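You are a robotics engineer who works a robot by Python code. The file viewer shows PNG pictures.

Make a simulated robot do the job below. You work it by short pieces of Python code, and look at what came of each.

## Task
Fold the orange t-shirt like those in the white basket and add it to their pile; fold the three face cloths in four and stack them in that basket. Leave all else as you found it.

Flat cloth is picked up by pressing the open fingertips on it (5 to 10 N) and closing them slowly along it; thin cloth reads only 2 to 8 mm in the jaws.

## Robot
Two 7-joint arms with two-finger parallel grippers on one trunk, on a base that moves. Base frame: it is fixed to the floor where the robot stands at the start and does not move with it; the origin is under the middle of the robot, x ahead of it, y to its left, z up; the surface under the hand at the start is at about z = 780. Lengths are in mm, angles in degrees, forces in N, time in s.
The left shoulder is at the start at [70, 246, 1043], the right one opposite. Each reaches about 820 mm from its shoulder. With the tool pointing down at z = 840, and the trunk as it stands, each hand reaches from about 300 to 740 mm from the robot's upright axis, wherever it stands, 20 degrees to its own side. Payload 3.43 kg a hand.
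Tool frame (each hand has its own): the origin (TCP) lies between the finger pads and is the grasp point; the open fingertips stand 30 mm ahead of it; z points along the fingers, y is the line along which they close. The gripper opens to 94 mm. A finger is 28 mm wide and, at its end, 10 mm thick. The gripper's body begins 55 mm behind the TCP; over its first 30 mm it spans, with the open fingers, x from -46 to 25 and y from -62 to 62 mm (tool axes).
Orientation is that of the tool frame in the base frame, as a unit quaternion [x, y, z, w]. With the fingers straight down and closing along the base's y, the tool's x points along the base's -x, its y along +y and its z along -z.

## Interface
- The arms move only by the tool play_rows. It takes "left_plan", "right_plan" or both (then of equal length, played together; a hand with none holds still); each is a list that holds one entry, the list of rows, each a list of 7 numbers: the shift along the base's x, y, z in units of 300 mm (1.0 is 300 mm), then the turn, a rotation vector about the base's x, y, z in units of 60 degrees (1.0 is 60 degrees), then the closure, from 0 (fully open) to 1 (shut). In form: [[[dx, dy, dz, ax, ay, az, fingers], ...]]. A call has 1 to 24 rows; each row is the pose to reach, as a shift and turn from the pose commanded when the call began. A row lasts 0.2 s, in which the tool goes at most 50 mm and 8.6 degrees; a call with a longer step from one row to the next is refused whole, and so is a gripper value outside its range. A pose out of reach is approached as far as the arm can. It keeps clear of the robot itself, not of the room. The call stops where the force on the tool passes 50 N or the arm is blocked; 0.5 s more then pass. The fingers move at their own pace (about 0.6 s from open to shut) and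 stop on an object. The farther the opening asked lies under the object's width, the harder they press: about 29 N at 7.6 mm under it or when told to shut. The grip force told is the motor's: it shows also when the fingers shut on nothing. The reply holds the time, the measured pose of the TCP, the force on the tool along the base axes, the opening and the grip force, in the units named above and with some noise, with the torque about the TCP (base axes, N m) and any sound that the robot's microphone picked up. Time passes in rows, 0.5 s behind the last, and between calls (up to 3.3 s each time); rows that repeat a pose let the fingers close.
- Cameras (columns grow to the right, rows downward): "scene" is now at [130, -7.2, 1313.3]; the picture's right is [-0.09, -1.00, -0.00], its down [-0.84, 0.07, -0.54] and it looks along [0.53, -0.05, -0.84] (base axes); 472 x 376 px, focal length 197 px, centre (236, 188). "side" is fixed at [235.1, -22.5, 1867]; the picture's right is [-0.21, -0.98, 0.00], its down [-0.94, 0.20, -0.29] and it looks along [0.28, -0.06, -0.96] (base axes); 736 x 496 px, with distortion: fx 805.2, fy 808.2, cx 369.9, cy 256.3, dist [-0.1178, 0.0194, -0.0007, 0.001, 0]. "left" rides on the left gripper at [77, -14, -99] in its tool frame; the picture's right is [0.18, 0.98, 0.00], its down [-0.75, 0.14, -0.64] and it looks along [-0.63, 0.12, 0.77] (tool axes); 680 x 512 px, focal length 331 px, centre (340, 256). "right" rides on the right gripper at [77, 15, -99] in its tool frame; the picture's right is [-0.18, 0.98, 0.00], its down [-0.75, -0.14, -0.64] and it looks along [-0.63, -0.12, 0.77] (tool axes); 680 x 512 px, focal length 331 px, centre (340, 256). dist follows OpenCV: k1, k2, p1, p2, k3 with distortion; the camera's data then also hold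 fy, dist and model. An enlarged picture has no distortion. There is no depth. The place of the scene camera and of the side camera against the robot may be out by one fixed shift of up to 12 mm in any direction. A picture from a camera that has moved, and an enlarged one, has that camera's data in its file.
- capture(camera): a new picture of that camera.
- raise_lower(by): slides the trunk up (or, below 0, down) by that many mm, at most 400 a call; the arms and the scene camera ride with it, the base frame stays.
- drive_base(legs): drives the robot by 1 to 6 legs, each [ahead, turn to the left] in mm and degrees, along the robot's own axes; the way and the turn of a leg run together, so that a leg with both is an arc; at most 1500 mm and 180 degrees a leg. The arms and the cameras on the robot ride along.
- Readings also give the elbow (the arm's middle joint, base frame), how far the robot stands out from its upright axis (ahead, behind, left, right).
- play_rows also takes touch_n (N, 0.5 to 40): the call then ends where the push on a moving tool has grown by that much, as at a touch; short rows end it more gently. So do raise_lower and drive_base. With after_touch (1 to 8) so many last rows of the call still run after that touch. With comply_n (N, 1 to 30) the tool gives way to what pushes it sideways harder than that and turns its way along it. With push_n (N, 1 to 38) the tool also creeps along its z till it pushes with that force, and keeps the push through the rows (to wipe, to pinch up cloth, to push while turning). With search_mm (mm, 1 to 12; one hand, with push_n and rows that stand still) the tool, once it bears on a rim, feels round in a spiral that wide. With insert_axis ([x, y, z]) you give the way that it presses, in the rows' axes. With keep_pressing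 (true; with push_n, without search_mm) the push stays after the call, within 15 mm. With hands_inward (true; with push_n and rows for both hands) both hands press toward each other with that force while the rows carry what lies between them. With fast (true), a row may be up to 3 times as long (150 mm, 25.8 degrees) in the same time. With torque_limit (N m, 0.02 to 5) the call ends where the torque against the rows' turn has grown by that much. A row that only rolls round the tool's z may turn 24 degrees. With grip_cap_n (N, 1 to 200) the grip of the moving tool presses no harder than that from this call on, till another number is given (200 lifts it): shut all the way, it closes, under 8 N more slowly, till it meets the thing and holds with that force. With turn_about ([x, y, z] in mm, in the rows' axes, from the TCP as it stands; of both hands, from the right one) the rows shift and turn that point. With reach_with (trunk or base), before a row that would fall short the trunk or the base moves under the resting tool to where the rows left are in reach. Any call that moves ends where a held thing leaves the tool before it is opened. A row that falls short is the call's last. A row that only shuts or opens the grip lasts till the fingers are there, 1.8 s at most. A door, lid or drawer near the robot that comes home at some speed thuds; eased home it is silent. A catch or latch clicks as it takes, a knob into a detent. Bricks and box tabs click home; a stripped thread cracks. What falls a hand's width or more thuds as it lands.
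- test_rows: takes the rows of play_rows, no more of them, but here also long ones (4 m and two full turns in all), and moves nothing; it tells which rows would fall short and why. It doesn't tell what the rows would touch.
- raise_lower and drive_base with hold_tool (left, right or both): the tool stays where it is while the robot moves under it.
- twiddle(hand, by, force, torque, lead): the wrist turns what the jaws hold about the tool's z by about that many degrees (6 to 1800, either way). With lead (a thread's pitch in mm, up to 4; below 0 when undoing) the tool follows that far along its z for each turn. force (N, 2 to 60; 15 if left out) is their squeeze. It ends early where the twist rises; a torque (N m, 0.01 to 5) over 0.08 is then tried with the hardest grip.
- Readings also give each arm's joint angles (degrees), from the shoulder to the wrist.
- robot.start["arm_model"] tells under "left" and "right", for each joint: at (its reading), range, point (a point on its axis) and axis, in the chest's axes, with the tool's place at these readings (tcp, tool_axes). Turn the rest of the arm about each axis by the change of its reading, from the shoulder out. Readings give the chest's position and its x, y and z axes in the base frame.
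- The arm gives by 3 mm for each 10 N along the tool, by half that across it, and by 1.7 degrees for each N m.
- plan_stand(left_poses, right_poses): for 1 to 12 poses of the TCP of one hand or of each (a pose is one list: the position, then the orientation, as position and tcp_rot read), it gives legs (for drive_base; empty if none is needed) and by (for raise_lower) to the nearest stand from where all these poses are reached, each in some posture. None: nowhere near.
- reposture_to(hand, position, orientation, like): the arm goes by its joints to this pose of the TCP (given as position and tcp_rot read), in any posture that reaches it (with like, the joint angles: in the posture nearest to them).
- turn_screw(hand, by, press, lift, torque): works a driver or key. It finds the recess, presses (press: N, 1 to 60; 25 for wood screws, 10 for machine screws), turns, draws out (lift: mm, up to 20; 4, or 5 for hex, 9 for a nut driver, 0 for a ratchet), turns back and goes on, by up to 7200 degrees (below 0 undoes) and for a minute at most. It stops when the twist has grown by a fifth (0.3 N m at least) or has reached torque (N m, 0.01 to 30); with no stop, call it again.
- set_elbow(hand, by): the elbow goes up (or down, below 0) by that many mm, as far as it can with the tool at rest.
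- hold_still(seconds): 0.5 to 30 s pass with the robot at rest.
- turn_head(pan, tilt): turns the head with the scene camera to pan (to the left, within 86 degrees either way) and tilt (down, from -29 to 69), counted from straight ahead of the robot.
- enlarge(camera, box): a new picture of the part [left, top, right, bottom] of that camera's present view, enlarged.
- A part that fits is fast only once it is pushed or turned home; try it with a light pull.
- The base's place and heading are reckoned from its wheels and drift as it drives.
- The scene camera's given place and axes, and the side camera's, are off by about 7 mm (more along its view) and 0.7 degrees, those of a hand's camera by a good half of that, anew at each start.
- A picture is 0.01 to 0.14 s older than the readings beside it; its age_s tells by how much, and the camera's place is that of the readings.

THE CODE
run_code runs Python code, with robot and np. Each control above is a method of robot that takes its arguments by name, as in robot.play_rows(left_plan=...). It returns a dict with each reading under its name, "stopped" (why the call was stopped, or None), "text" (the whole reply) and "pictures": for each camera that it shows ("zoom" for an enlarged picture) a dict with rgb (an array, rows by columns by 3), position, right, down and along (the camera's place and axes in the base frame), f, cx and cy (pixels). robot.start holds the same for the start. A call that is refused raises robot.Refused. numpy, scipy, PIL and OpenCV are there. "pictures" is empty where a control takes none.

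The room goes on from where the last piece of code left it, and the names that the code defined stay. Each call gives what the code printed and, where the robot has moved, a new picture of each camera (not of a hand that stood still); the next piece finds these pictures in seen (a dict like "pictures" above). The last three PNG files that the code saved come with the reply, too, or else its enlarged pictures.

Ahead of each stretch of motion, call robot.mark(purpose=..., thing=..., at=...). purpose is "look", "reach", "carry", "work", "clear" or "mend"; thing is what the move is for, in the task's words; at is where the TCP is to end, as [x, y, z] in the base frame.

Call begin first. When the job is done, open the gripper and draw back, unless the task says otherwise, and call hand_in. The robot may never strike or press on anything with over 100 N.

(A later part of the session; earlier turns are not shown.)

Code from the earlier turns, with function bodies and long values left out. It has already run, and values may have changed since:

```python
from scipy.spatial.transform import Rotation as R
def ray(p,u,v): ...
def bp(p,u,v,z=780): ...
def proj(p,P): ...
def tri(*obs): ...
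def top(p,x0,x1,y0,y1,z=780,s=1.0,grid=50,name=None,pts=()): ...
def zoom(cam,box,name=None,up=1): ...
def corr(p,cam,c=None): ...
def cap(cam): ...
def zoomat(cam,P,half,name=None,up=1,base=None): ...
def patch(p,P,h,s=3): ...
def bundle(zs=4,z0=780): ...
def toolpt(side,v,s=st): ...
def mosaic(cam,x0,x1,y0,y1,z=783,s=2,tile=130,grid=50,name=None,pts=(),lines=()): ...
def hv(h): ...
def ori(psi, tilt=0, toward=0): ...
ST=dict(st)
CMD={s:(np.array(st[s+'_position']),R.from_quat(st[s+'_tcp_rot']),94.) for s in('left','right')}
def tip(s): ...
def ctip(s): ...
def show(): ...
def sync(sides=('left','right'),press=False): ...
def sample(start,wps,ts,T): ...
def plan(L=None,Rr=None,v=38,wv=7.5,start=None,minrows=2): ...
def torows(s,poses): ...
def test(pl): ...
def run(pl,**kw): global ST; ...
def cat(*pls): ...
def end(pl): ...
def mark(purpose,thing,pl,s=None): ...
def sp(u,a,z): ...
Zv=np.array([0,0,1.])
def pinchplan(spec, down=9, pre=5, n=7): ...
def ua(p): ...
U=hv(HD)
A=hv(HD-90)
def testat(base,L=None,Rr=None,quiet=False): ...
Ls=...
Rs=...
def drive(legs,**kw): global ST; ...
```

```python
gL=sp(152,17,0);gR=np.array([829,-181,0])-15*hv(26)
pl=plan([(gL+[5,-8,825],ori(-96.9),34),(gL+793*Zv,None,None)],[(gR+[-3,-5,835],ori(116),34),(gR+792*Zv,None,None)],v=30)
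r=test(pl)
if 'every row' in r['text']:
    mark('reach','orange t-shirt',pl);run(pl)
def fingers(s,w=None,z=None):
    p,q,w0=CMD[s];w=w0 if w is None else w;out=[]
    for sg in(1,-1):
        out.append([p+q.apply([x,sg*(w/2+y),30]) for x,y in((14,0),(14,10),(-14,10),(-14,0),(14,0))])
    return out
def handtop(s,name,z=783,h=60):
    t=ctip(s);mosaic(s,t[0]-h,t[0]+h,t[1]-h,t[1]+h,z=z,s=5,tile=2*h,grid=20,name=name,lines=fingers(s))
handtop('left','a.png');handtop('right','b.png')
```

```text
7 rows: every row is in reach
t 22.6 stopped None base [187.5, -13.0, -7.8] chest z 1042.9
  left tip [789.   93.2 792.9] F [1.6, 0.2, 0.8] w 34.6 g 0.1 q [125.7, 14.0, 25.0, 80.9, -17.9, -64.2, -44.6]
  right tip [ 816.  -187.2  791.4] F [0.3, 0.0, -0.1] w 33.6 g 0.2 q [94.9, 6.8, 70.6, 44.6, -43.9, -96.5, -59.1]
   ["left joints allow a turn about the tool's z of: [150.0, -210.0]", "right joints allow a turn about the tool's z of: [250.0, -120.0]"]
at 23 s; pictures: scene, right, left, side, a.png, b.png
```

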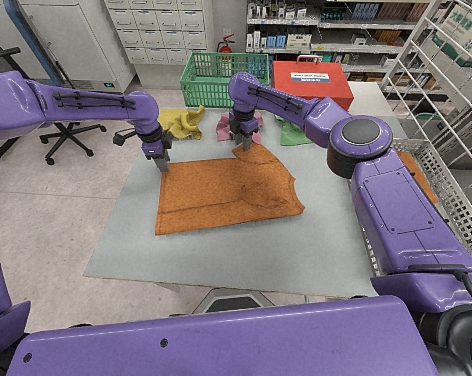

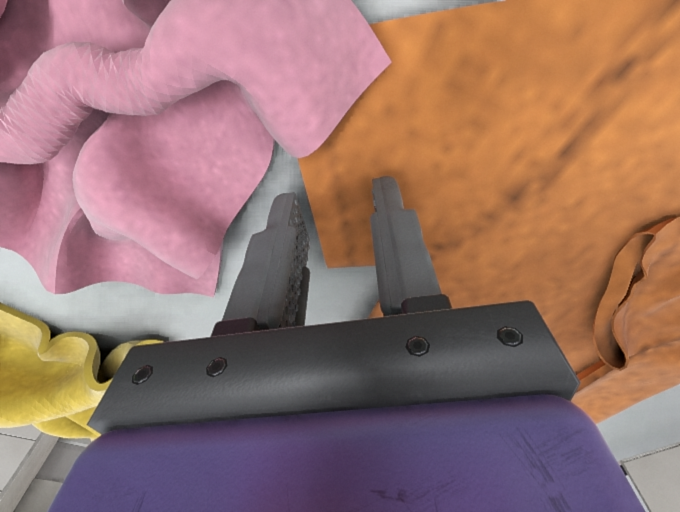

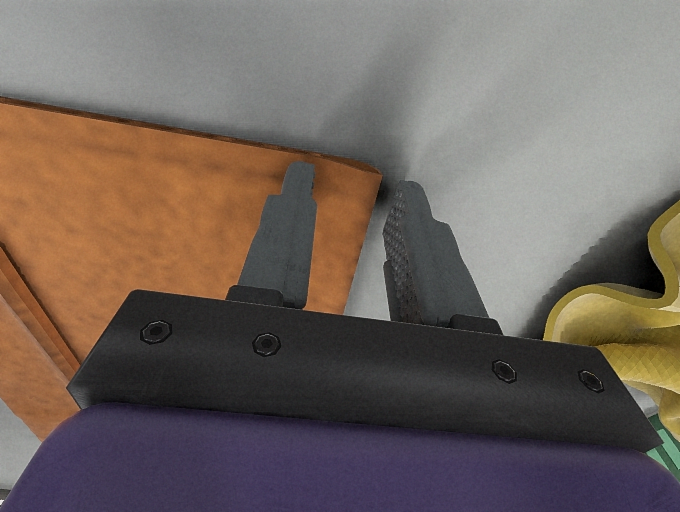

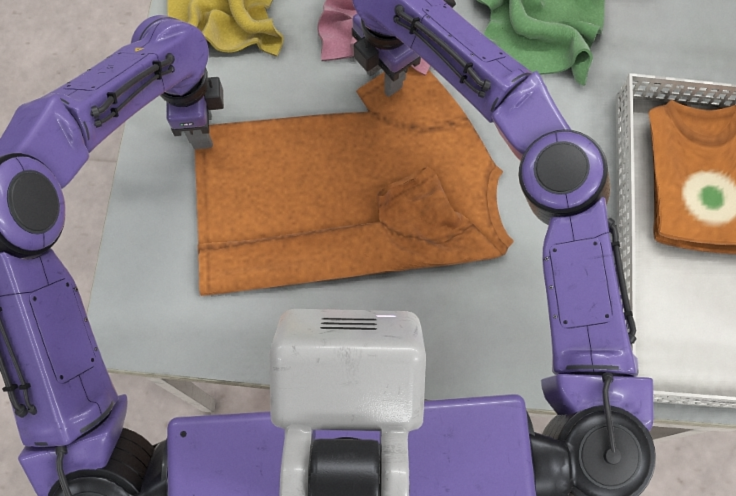

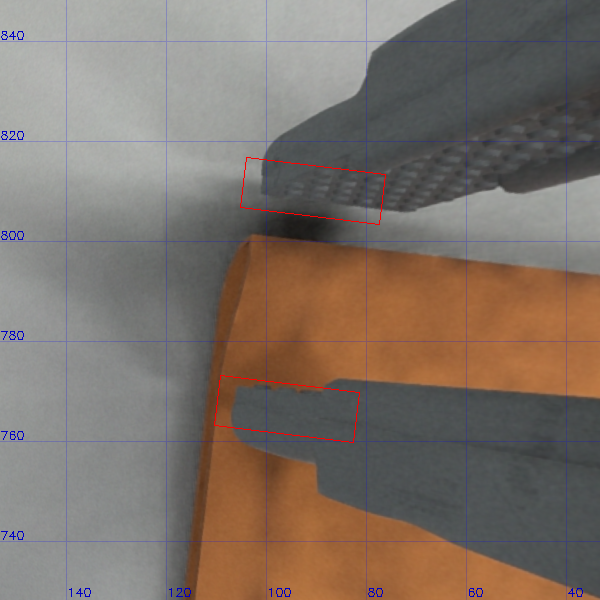

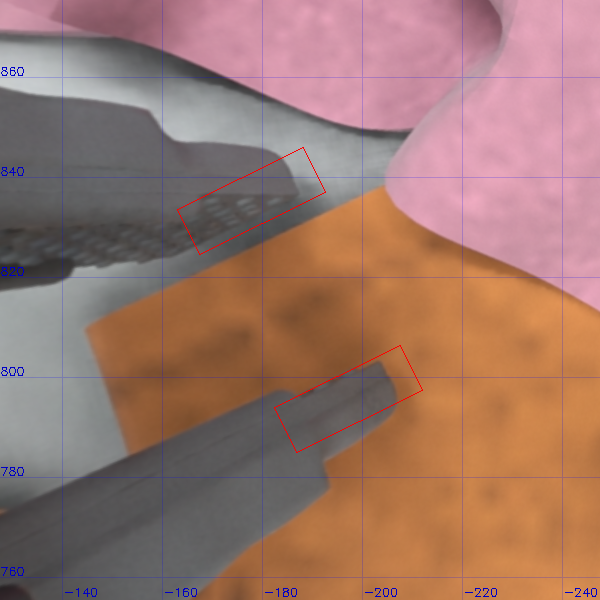

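```python
pl=pinchplan({'left':-15*U,'right':-15*hv(26)},down={'left':[-2,0,-11],'right':[-1,0,-10]},pre=4)
mark('reach','orange t-shirt',pl);run(pl,push_n=7)
zoomat('right',tip('right'),60,'c.png')
uL,uR=ua(tip('left')),ua(tip('right'));print(uL,uR)
if min(ST['left_gripper_width'],ST['right_gripper_width'])>2:
    L=[(sp(125,18,801),ori(-96.9),0),(sp(103,18,818),ori(-96.9),0),(sp(84,18,825),ori(-96.9,5,-7),0),(sp(64,18,815),ori(-96.9,12,-7),0),(sp(46,18,802),ori(-96.9,20,-7),0),(sp(31,18,793),ori(-96.9,26,-7),0)]
    a_=uR[1]+1
    Rr=[(sp(176,a_,812),ori(110),0),(sp(135,a_,848),ori(96),0),(sp(100,a_,862),ori(84,4,-10),0),(sp(65,a_,843),ori(73,10,-20),0),(sp(30,a_,817),ori(62,17,-25),0),(sp(0,a_,803),ori(54,23,-30),0)]
    pl=plan(L,Rr,v=22);r=test(pl)
    if 'every row' in r['text']:
        mark('work','orange t-shirt',pl);run(pl)
        mosaic('side',420,920,-350,200,name='a.png',lines=[[sp(u,0,0),sp(u,440,0)] for u in(-89,0,89)]);
        zoomat('scene',[620,-90,790],190,'b.png',2);
```

```text
t 25.4 stopped None base [187.6, -13.0, -7.8] chest z 1043.0
  left tip [774.4  94.5 783.2] F [5.4, -1.0, 9.4] w 4.0 g 3.5 q [127.2, 14.1, 23.8, 85.7, -20.1, -59.7, -44.0]
  right tip [ 802.9 -193.3  782.3] F [4.2, 2.6, 5.9] w 5.1 g 4.5 q [95.9, 11.1, 69.0, 52.4, -45.1, -93.0, -57.9]
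   ["left joints allow a turn about the tool's z of: [150.0, -190.0]", "right joints allow a turn about the tool's z of: [260.0, -120.0]"]
[138.   17.6] [200.9 299.8]
14 rows: every row is in reach
t 28.8 stopped None base [187.5, -13.0, -7.8] chest z 1044.2
  left tip [665.8 107.2 792.3] F [0.7, -1.0, -0.4] w 2.7 g 28.9 q [156.9, -16.5, 7.9, 133.8, -47.5, 6.8, -27.2]
  right tip [ 601.6 -172.   801.3] F [0.8, 0.9, 0.3] w 3.4 g 29.0 q [130.6, 20.0, 47.4, 126.0, -74.5, -69.3, 55.2]
   ["left joints allow a turn about the tool's z of: [10.0, -360.0]", "right joints allow a turn about the tool's z of: [150.0, -230.0]"]
at 29 s; pictures: scene, right, left, side, c.png, a.png, b.png
```

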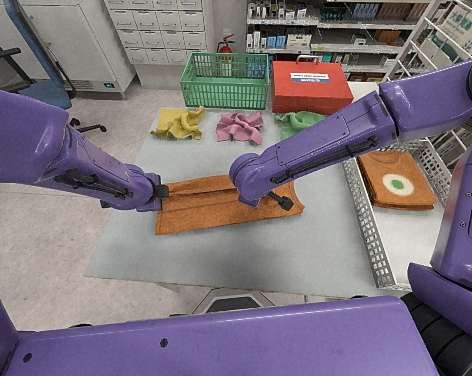

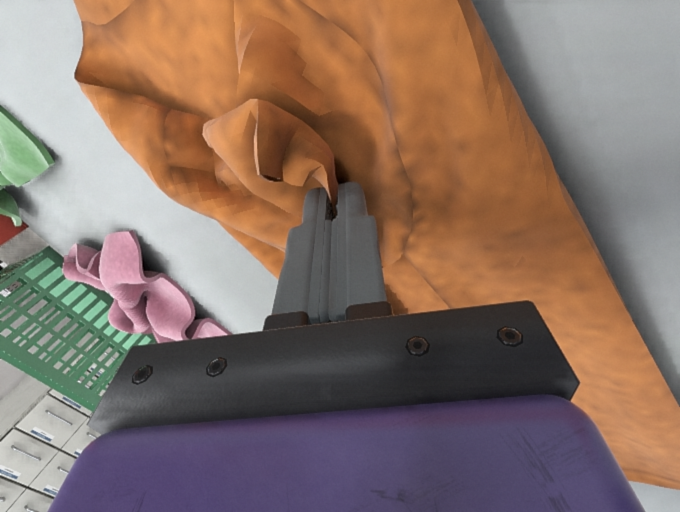

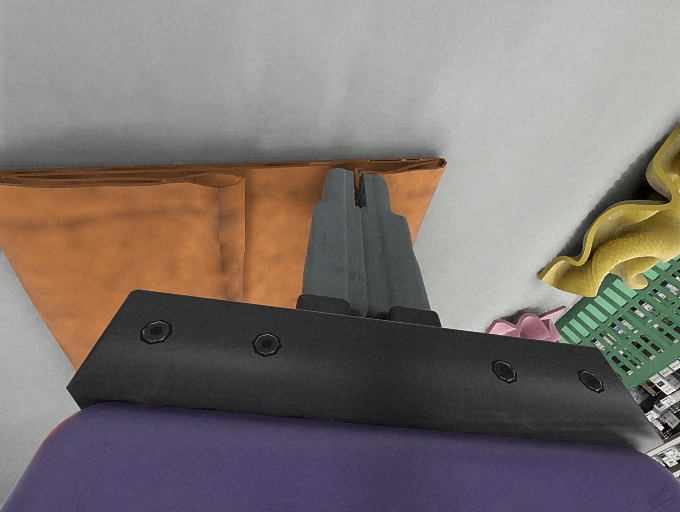

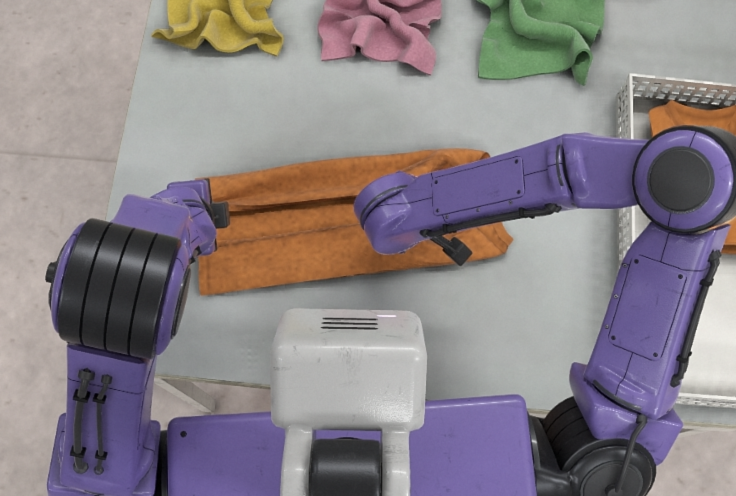

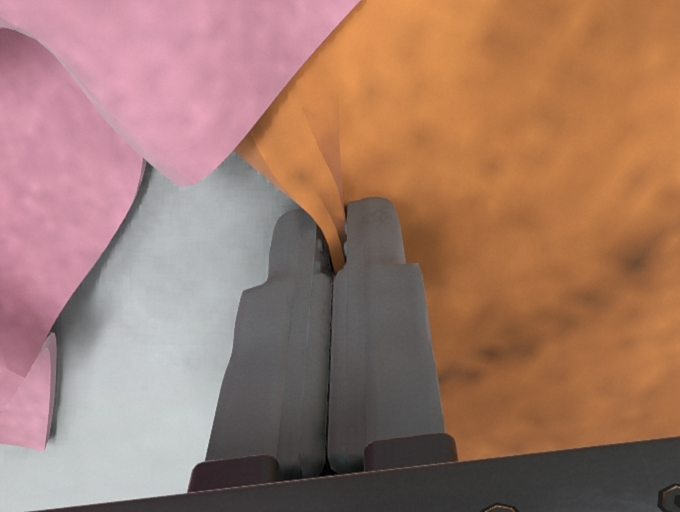

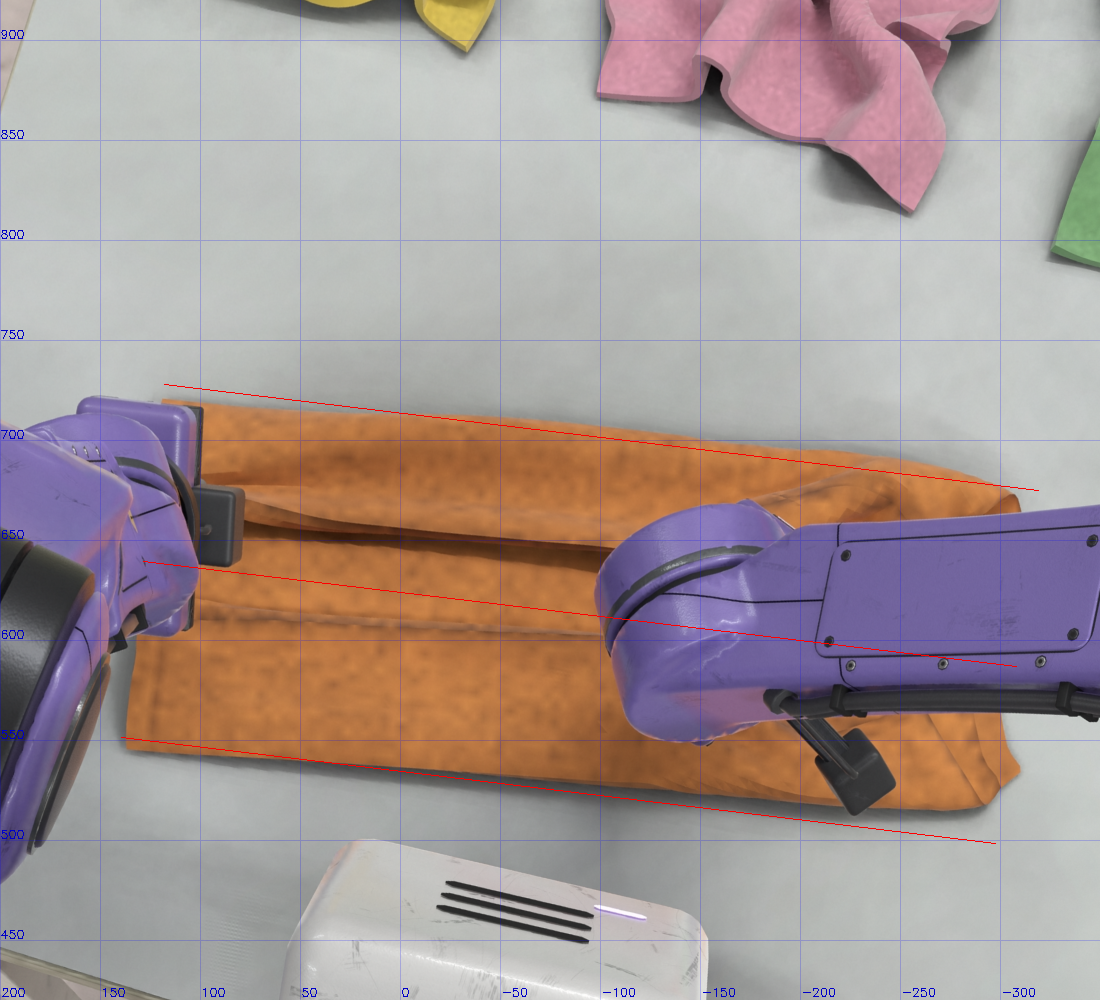

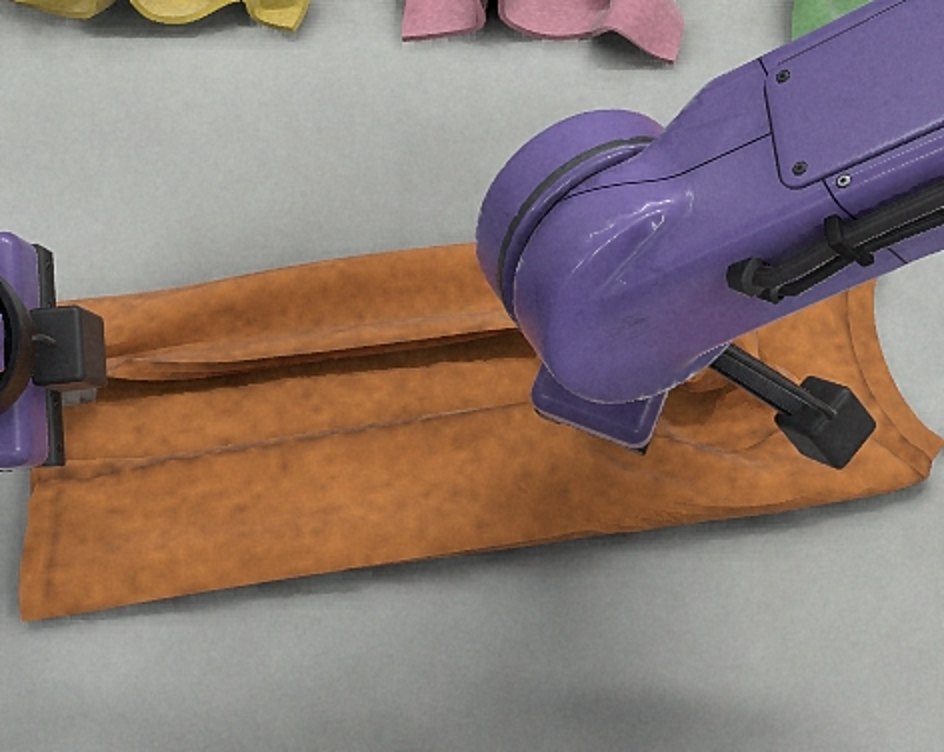

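```python
pR=corr(zoom('right',[60,0,420,270],'a.png',1.6),'right')
mosaic('right',500,740,-340,-100,z=800,s=4,grid=20,name='b.png',lines=fingers('right'));
```

```text
at 29 s; pictures: a.png, b.png
```

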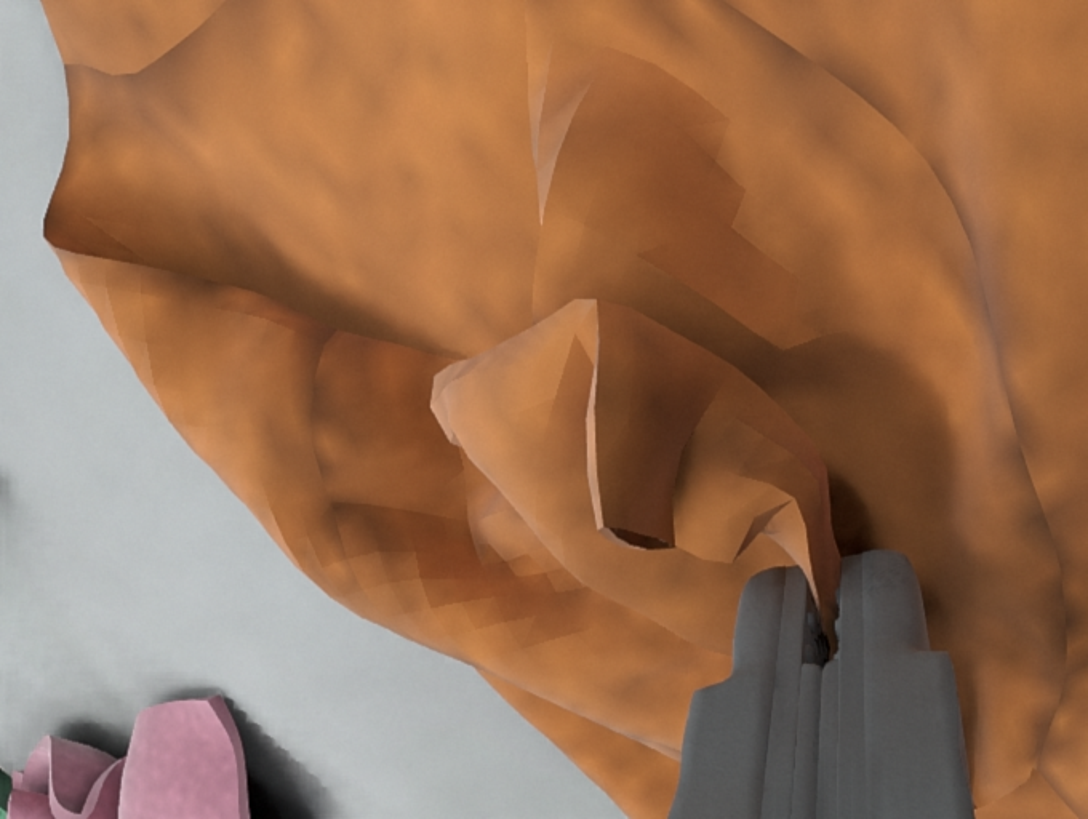

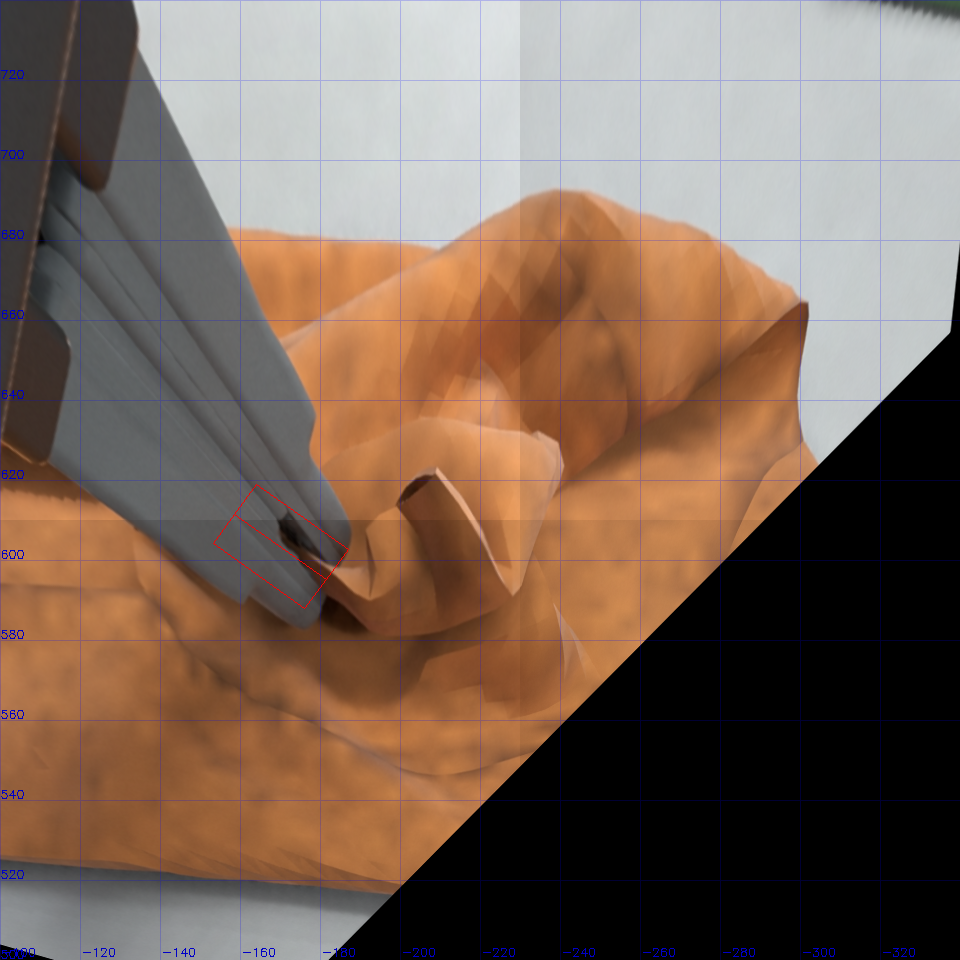

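```python
tl,tr=ctip('left'),ctip('right');d=hv(160)
a=plan([(tl-1*U,ori(-96.9,24,-7),0),(tl-15*U+3*Zv,ori(-96.9,12,-7),34)],[(tr+[-10,-4,0],ori(56,20,-30),0),(tr+[-25,-2,3],ori(66,10,-25),34)],minrows=5)
b=plan([(tl-42*U+4*Zv,ori(-94,3,-7),34),(tl-70*U+[0,-40,60],ori(-80),34)],[(tr+[-68,-28,0],ori(78,3,-20),34),(tr+[-45,-110,75],ori(100),34)],v=20,start=end(a))
pl=cat(a,b);r=test(pl)
if 'every row' in r['text']:
    mark('clear','orange t-shirt',pl);run(pl)
    mosaic('side',450,780,-350,200,name='a.png',lines=[[sp(u,0,0),sp(u,440,0)] for u in(-89,0,89)]);
    zoomat('scene',[620,-90,790],190,'b.png',2);
```

```text
16 rows: every row is in reach
t 32.5 stopped None base [187.5, -13.0, -7.8] chest z 1043.8
  left tip [595.9  75.9 852.6] F [1.3, 0.1, -0.2] w 33.9 g 0.0 q [158.4, 13.4, 24.3, 125.7, -16.7, -50.9, -16.6]
  right tip [ 556.6 -281.   875.8] F [0.4, 0.6, -0.3] w 33.8 g 0.0 q [135.8, 57.1, 50.3, 125.8, -42.6, -93.0, -22.4]
   ["left joints allow a turn about the tool's z of: [240.0, -140.0]", "right joints allow a turn about the tool's z of: [280.0, -160.0]"]
at 33 s; pictures: scene, right, left, side, a.png, b.png
```

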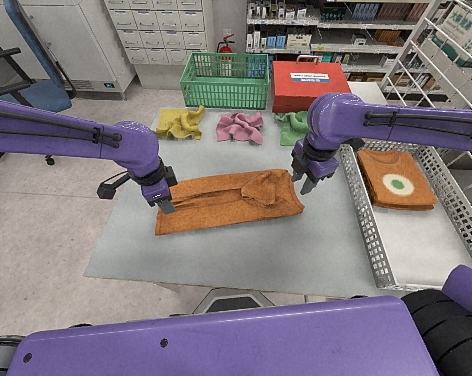

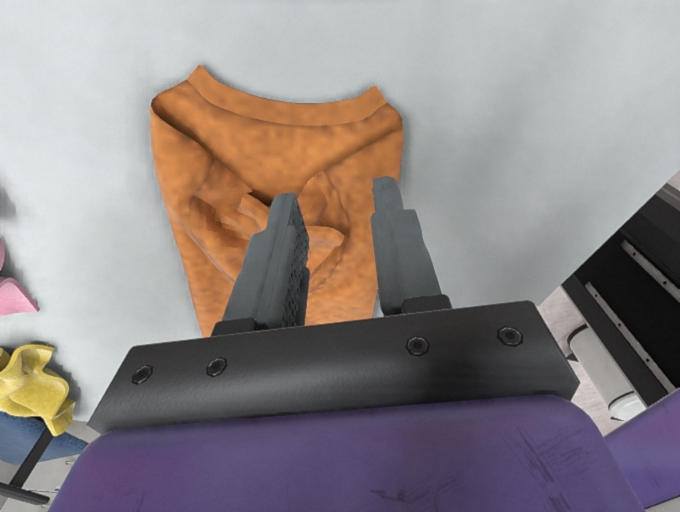

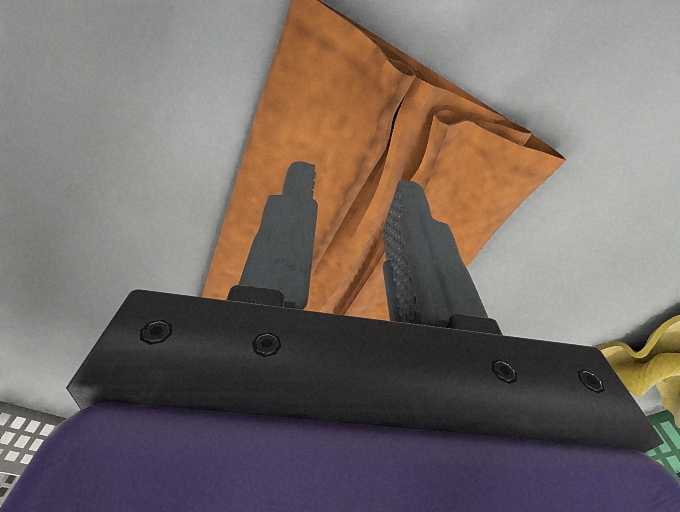

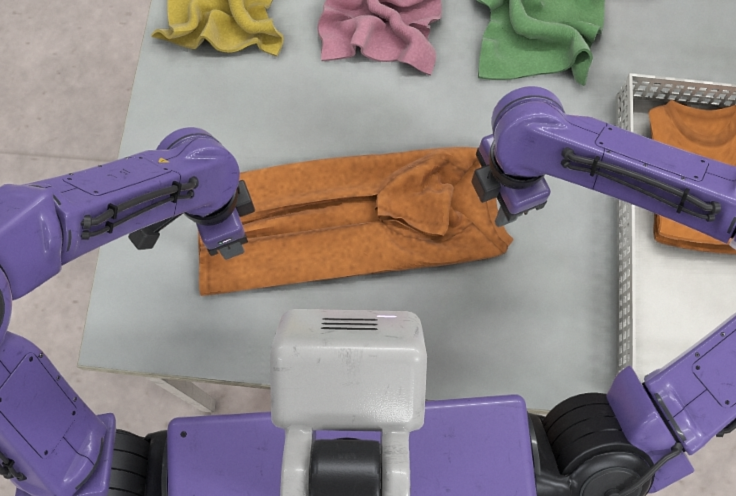

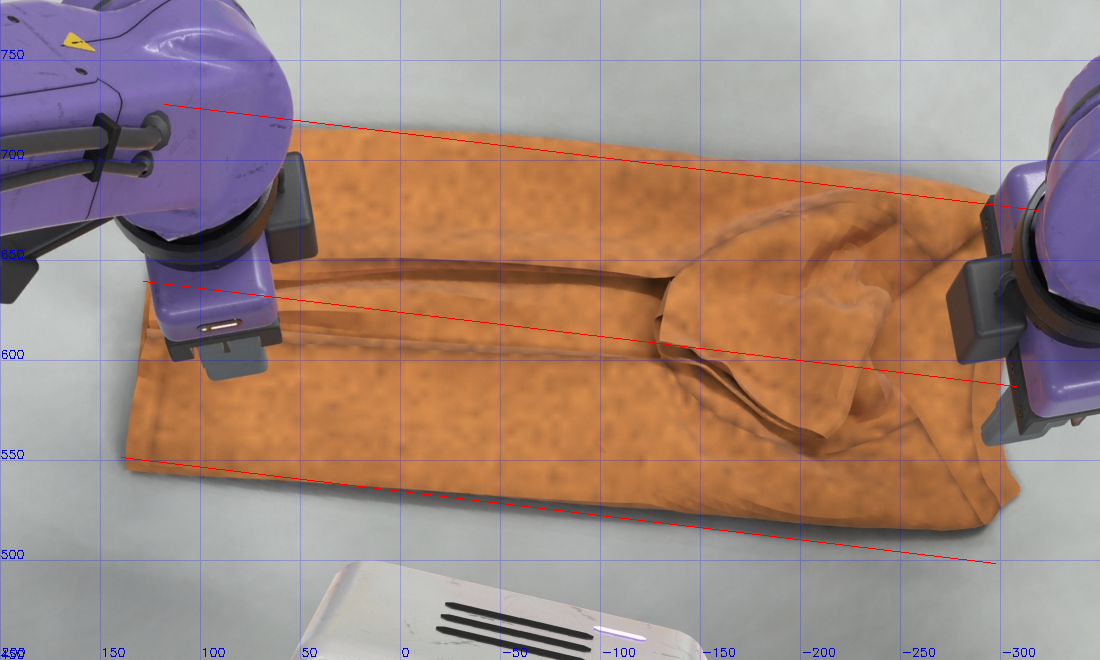

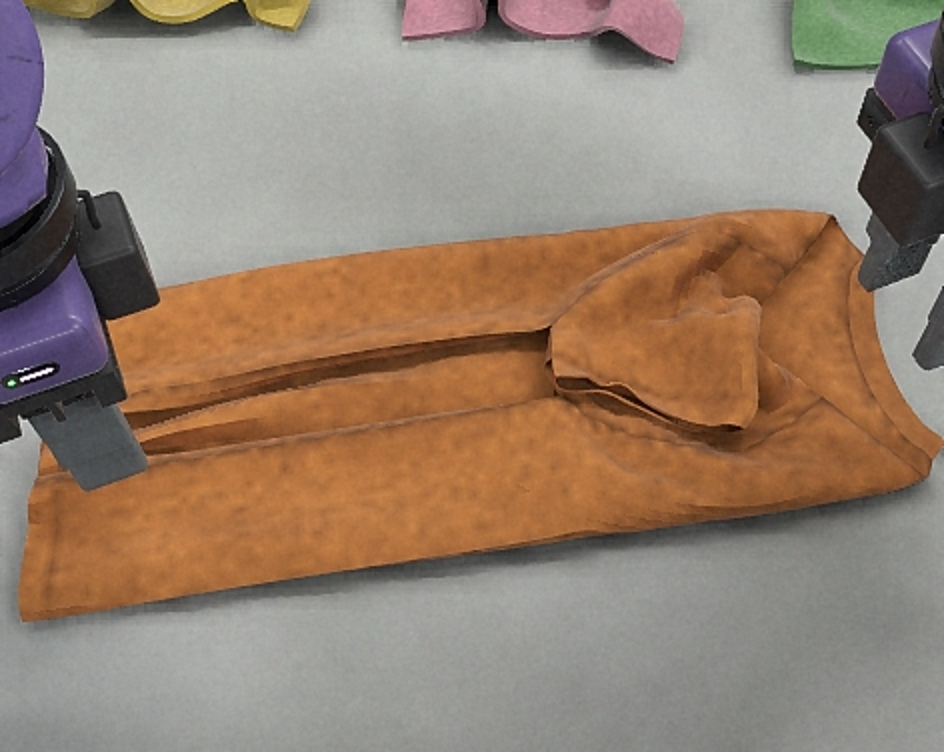

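```python
zoom('left',[270,0,590,240],'a.png',1.5)
mosaic('left',520,760,0,160,z=785,s=4,grid=20,name='b.png');
mosaic('right',490,720,-350,-190,z=784,s=4,grid=20,name='c.png');
```

```text
at 33 s; pictures: a.png, b.png, c.png
```

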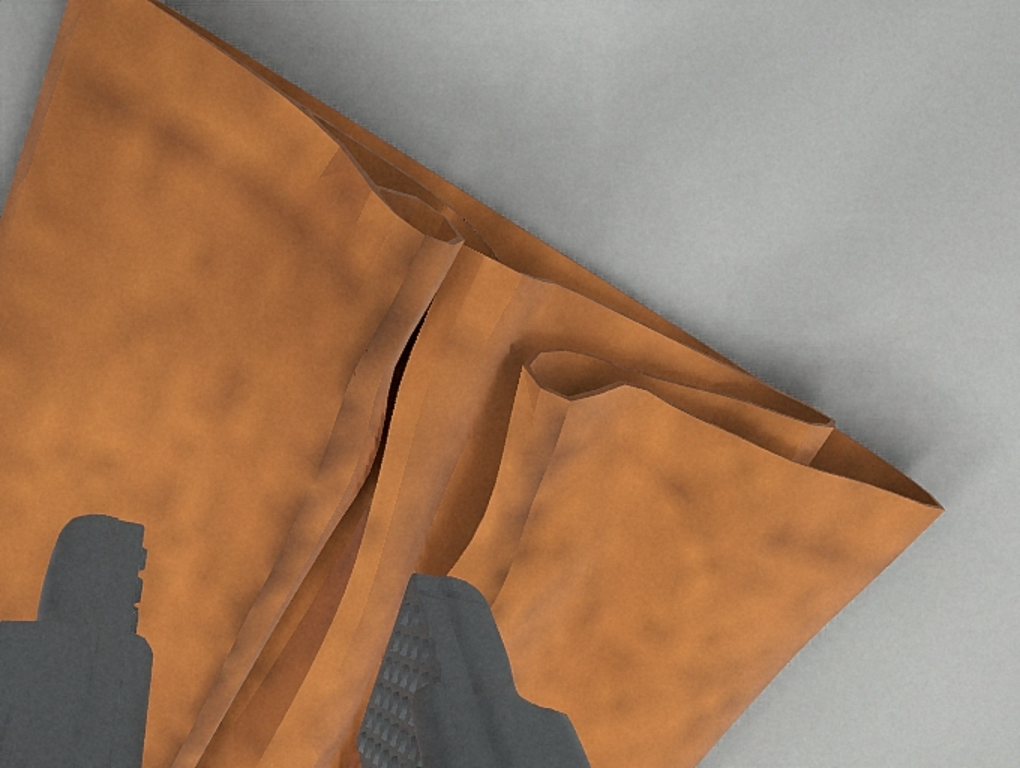

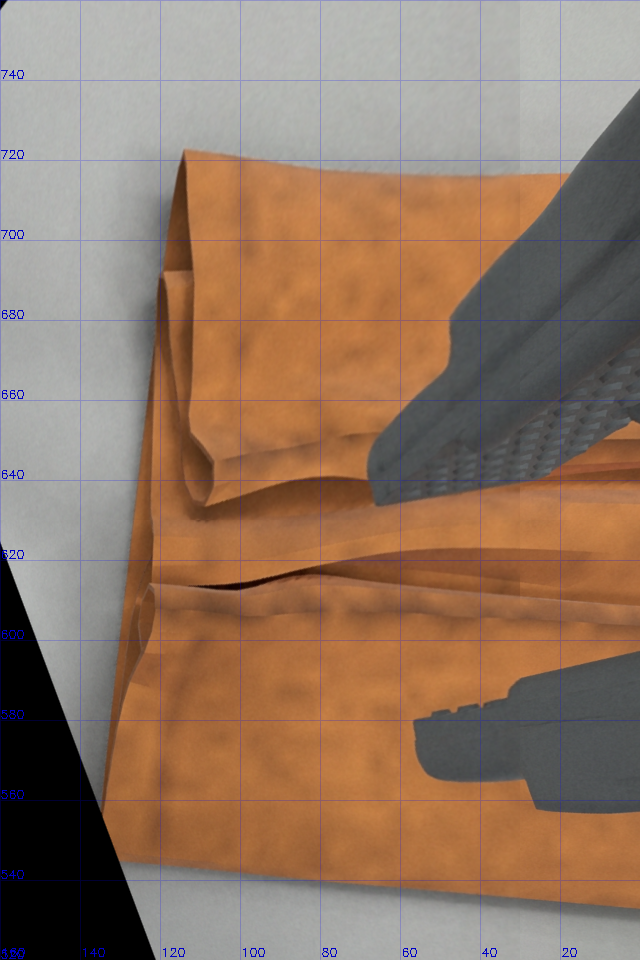

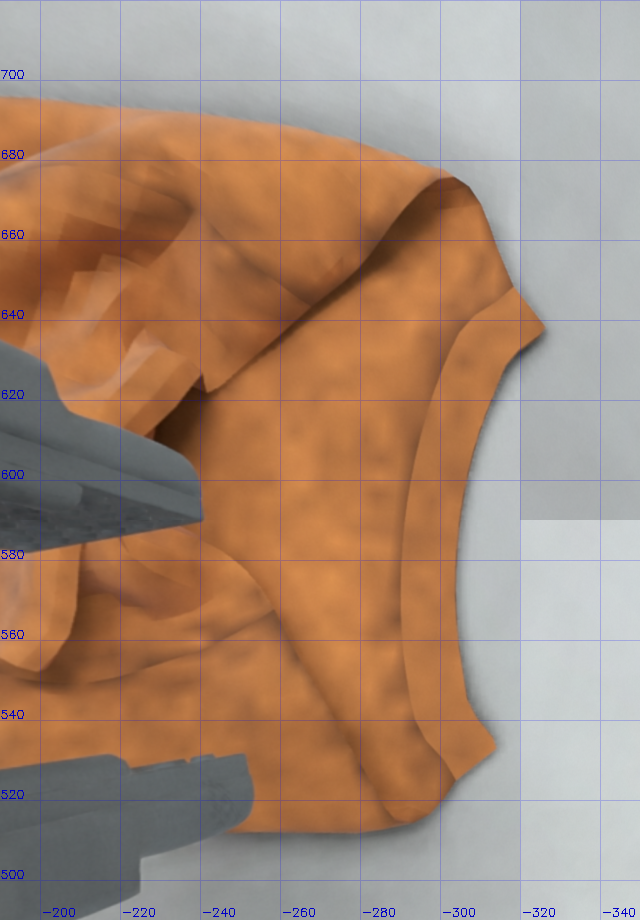

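```python
gL=sp(-63,15,0);gR=sp(51,17,0)
p1=plan([(gL+[8,-20,850],ori(-50),36),(gL+[0,-4,830],ori(-15),36),(gL+800*Zv,ori(-7),36)],[([660,-110,880],ori(135),36),(gR+[3,-15,845],ori(170),36),(gR+803*Zv,ori(173),36)])
path=[(70,40),(150,115),(218,160),(290,117),(360,58),(409,16)]
def halfpath(uL,uR):
    return ([(sp(uL+11*(a-27)/382,a,783+z),ori(-7),0) for a,z in path],[(sp(uR+11*(a-27)/382,a,783+z),ori(173),0) for a,z in path])
p2=plan(*halfpath(-63,51),start=end(p1))
p3=plan([(sp(-52,432,783),None,50)],[(sp(62,432,783),None,50)],start=end(p2))
test(p1);test(cat(p1,p2,p3))
Nn=hv(-17);Tt=hv(73)
def pose7(p,q): return [*map(float,np.array(p)-q.apply([0,0,30])),*map(float,q.as_quat())]
r=robot.plan_stand(left_poses=[pose7([640,-576,830],ori(-104)),pose7([480,-535,1030],ori(-104))],right_poses=[pose7([612,-687,830],ori(76)),pose7([452,-646,1030],ori(76))]);print(r['text'])
def sh(b,s): return np.array([b[0],b[1],0])+70*hv(b[2])+(246 if s=='left' else -246)*hv(b[2]+90)
out=[]
for a in range(-110,-40,5):
  for d in range(100,360,20):
    for b in range(0,80,5):
        h=-7.8+a;ch=d*np.sinc(np.radians(b/2)/np.pi);p=np.array([187.5,-13,0])+ch*hv(h+b/2);bb=(p[0],p[1],h+b)
        m=max(np.linalg.norm(sh(bb,'left')-[655,-580,0]),np.linalg.norm(sh(bb,'right')-[627,-691,0]))
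        if m<590 and p@Nn<245: out.append((abs(a)+b+d/6,a,d,b,round(m),round(p@Nn),np.round(bb)))
for o in sorted(out,key=lambda o:o[0])[:8]: print(o)
zoom('right',[500,160,680,440],'a.png',1.4);
```

```text
15 rows: every row is in reach
34 rows: every row is in reach
legs: [[0.0, -76.0], [309.2, 0.0], [0.0, 46.0]]
by: 0.0
at 33 s; pictures: scene, side, a.png
```

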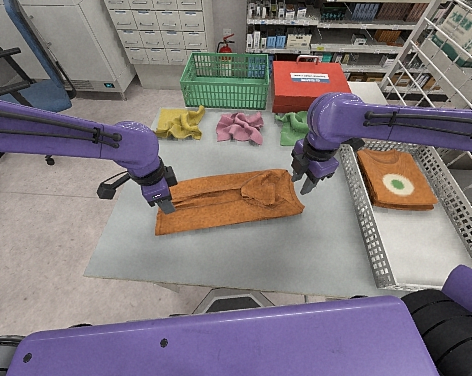

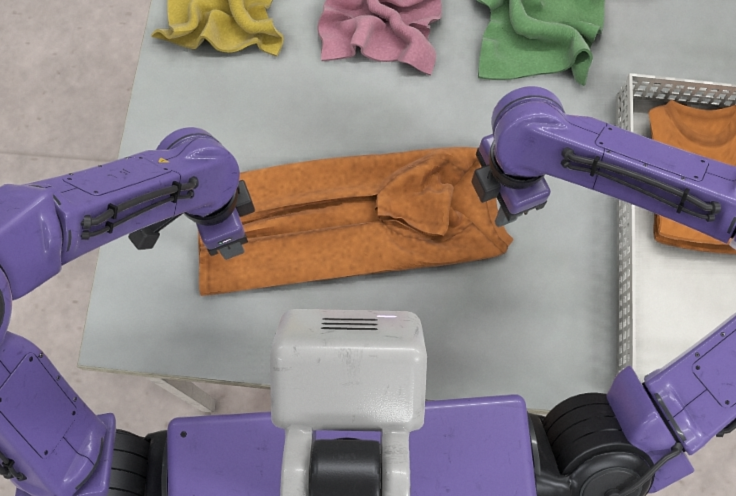

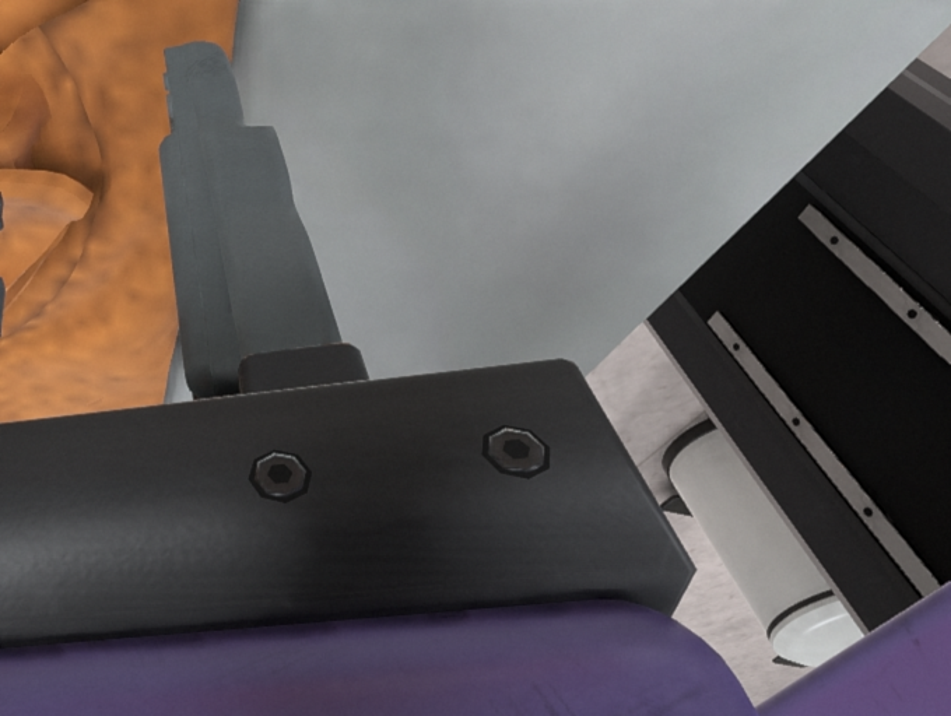

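```python
PRcol=cap('right')
mark('reach','orange t-shirt',p1);run(p1)
handtop('left','a.png',785);handtop('right','b.png',785)
```

```text
t 36.1 stopped None base [187.5, -13.0, -7.8] chest z 1043.7
  left tip [573.2 121.8 799. ] F [0.9, 0.3, 0.6] w 37.0 g 0.0 q [160.5, -1.8, 10.8, 134.6, 4.1, -29.9, 22.7]
  right tip [686.7 104.4 801.3] F [0.2, 0.9, 0.2] w 36.6 g 0.2 q [97.5, -23.1, 72.8, 47.1, -42.2, -96.7, -84.2]
   ["left joints allow a turn about the tool's z of: [270.0, -90.0]", "right joints allow a turn about the tool's z of: [20.0, -90.0]"]
at 36 s; pictures: scene, right, left, side, a.png, b.png
```

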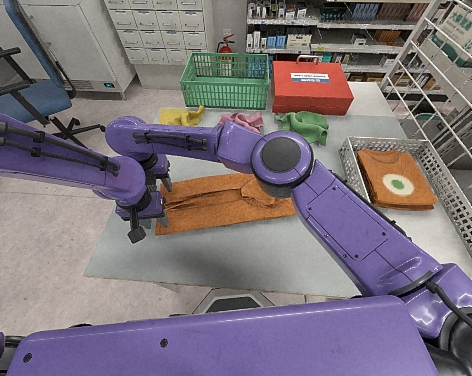

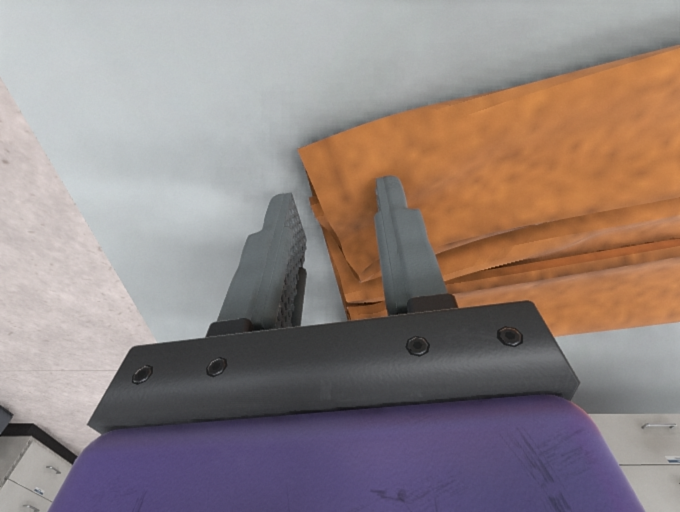

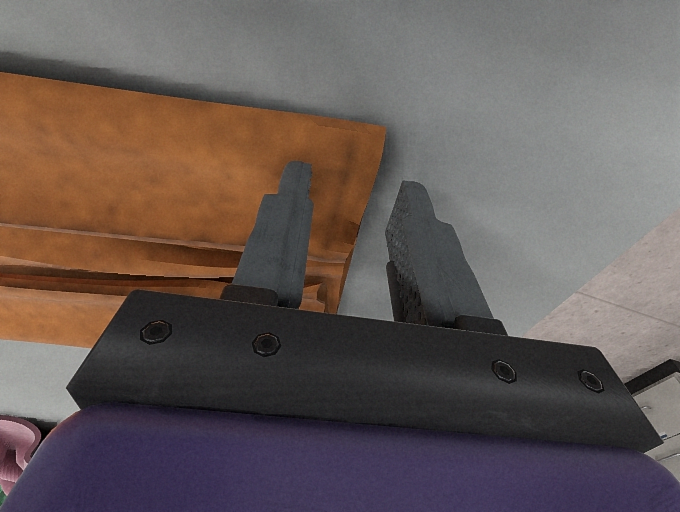

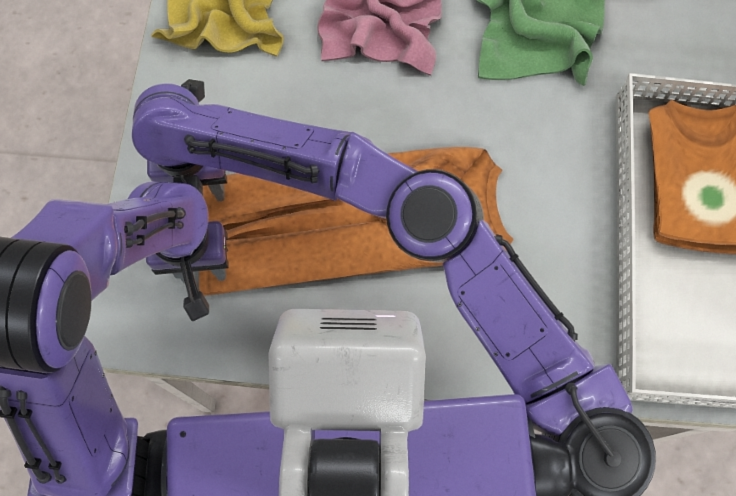

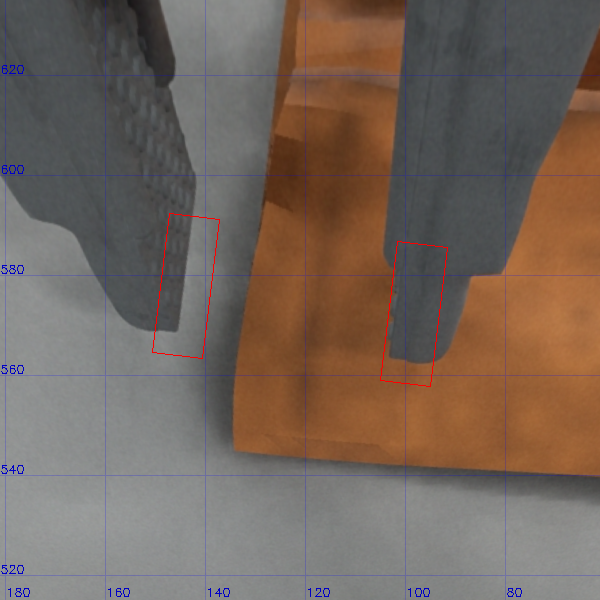

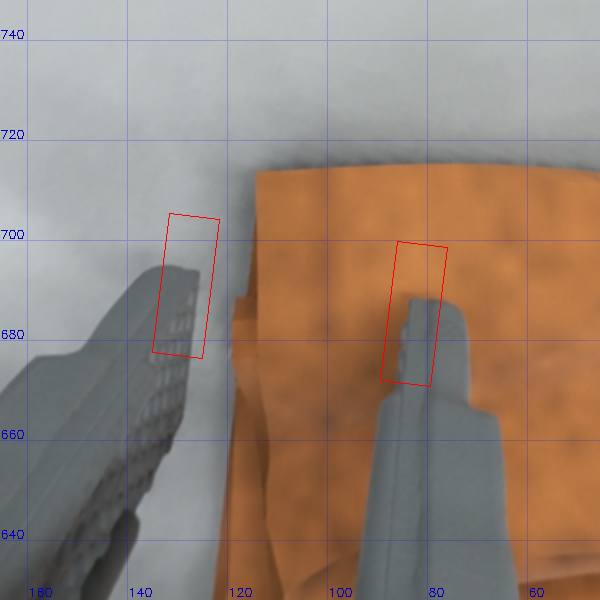

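```python
pl=pinchplan({'left':15*A,'right':15*A},down={'left':[-4,-6,-16],'right':[-2,-4,-19]},pre=4)
mark('reach','orange t-shirt',pl);run(pl,push_n=8)
uL,uR=ua(tip('left')),ua(tip('right'));print(uL,uR)
if min(ST['left_gripper_width'],ST['right_gripper_width'])>2.5:
    pl=plan(*halfpath(uL[0],uR[0]),v=26);r=test(pl)
    if 'every row' in r['text']:
        mark('work','orange t-shirt',pl);run(pl)
        mosaic('scene',450,780,-380,0,z=795,s=2.5,name='a.png',lines=[[sp(u,0,0),sp(u,440,0)] for u in(-89,0,89)]);
zoomat('left',tip('left'),60,'b.png');zoomat('right',tip('right'),60,'c.png');
```

```text
t 38.8 stopped None base [187.5, -13.0, -7.8] chest z 1043.7
  left tip [567.3 102.2 784.2] F [1.9, 5.3, 6.8] w 6.4 g 7.5 q [157.6, -5.0, 14.1, 133.6, 5.1, -27.1, 24.8]
  right tip [682.4  87.8 783.8] F [0.3, 5.8, 7.2] w 6.7 g 5.5 q [97.5, -18.3, 70.9, 54.5, -43.9, -91.8, -84.7]
   ["left joints allow a turn about the tool's z of: [270.0, -70.0]", "right joints allow a turn about the tool's z of: [80.0, -100.0]"]
[-68.5  34.8] [47.5 35.3]
21 rows: every row is in reach
t 45.9 stopped None base [187.5, -13.0, -7.8] chest z 1044.0
  left tip [ 532.4 -272.2  798.6] F [1.1, 0.8, 0.5] w 5.4 g 4.4 q [105.6, -21.7, 71.1, 69.0, -41.5, -86.7, 111.0]
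  right tip [ 648.6 -286.9  798. ] F [0.3, 0.9, 0.4] w 6.4 g 4.3 q [105.2, 49.3, 67.7, 105.1, -55.7, -92.6, -100.2]
   ["left joints allow a turn about the tool's z of: [300.0, -10.0]", "right joints allow a turn about the tool's z of: [350.0, -80.0]"]
at 46 s; pictures: scene, right, left, side, a.png, b.png, c.png
```

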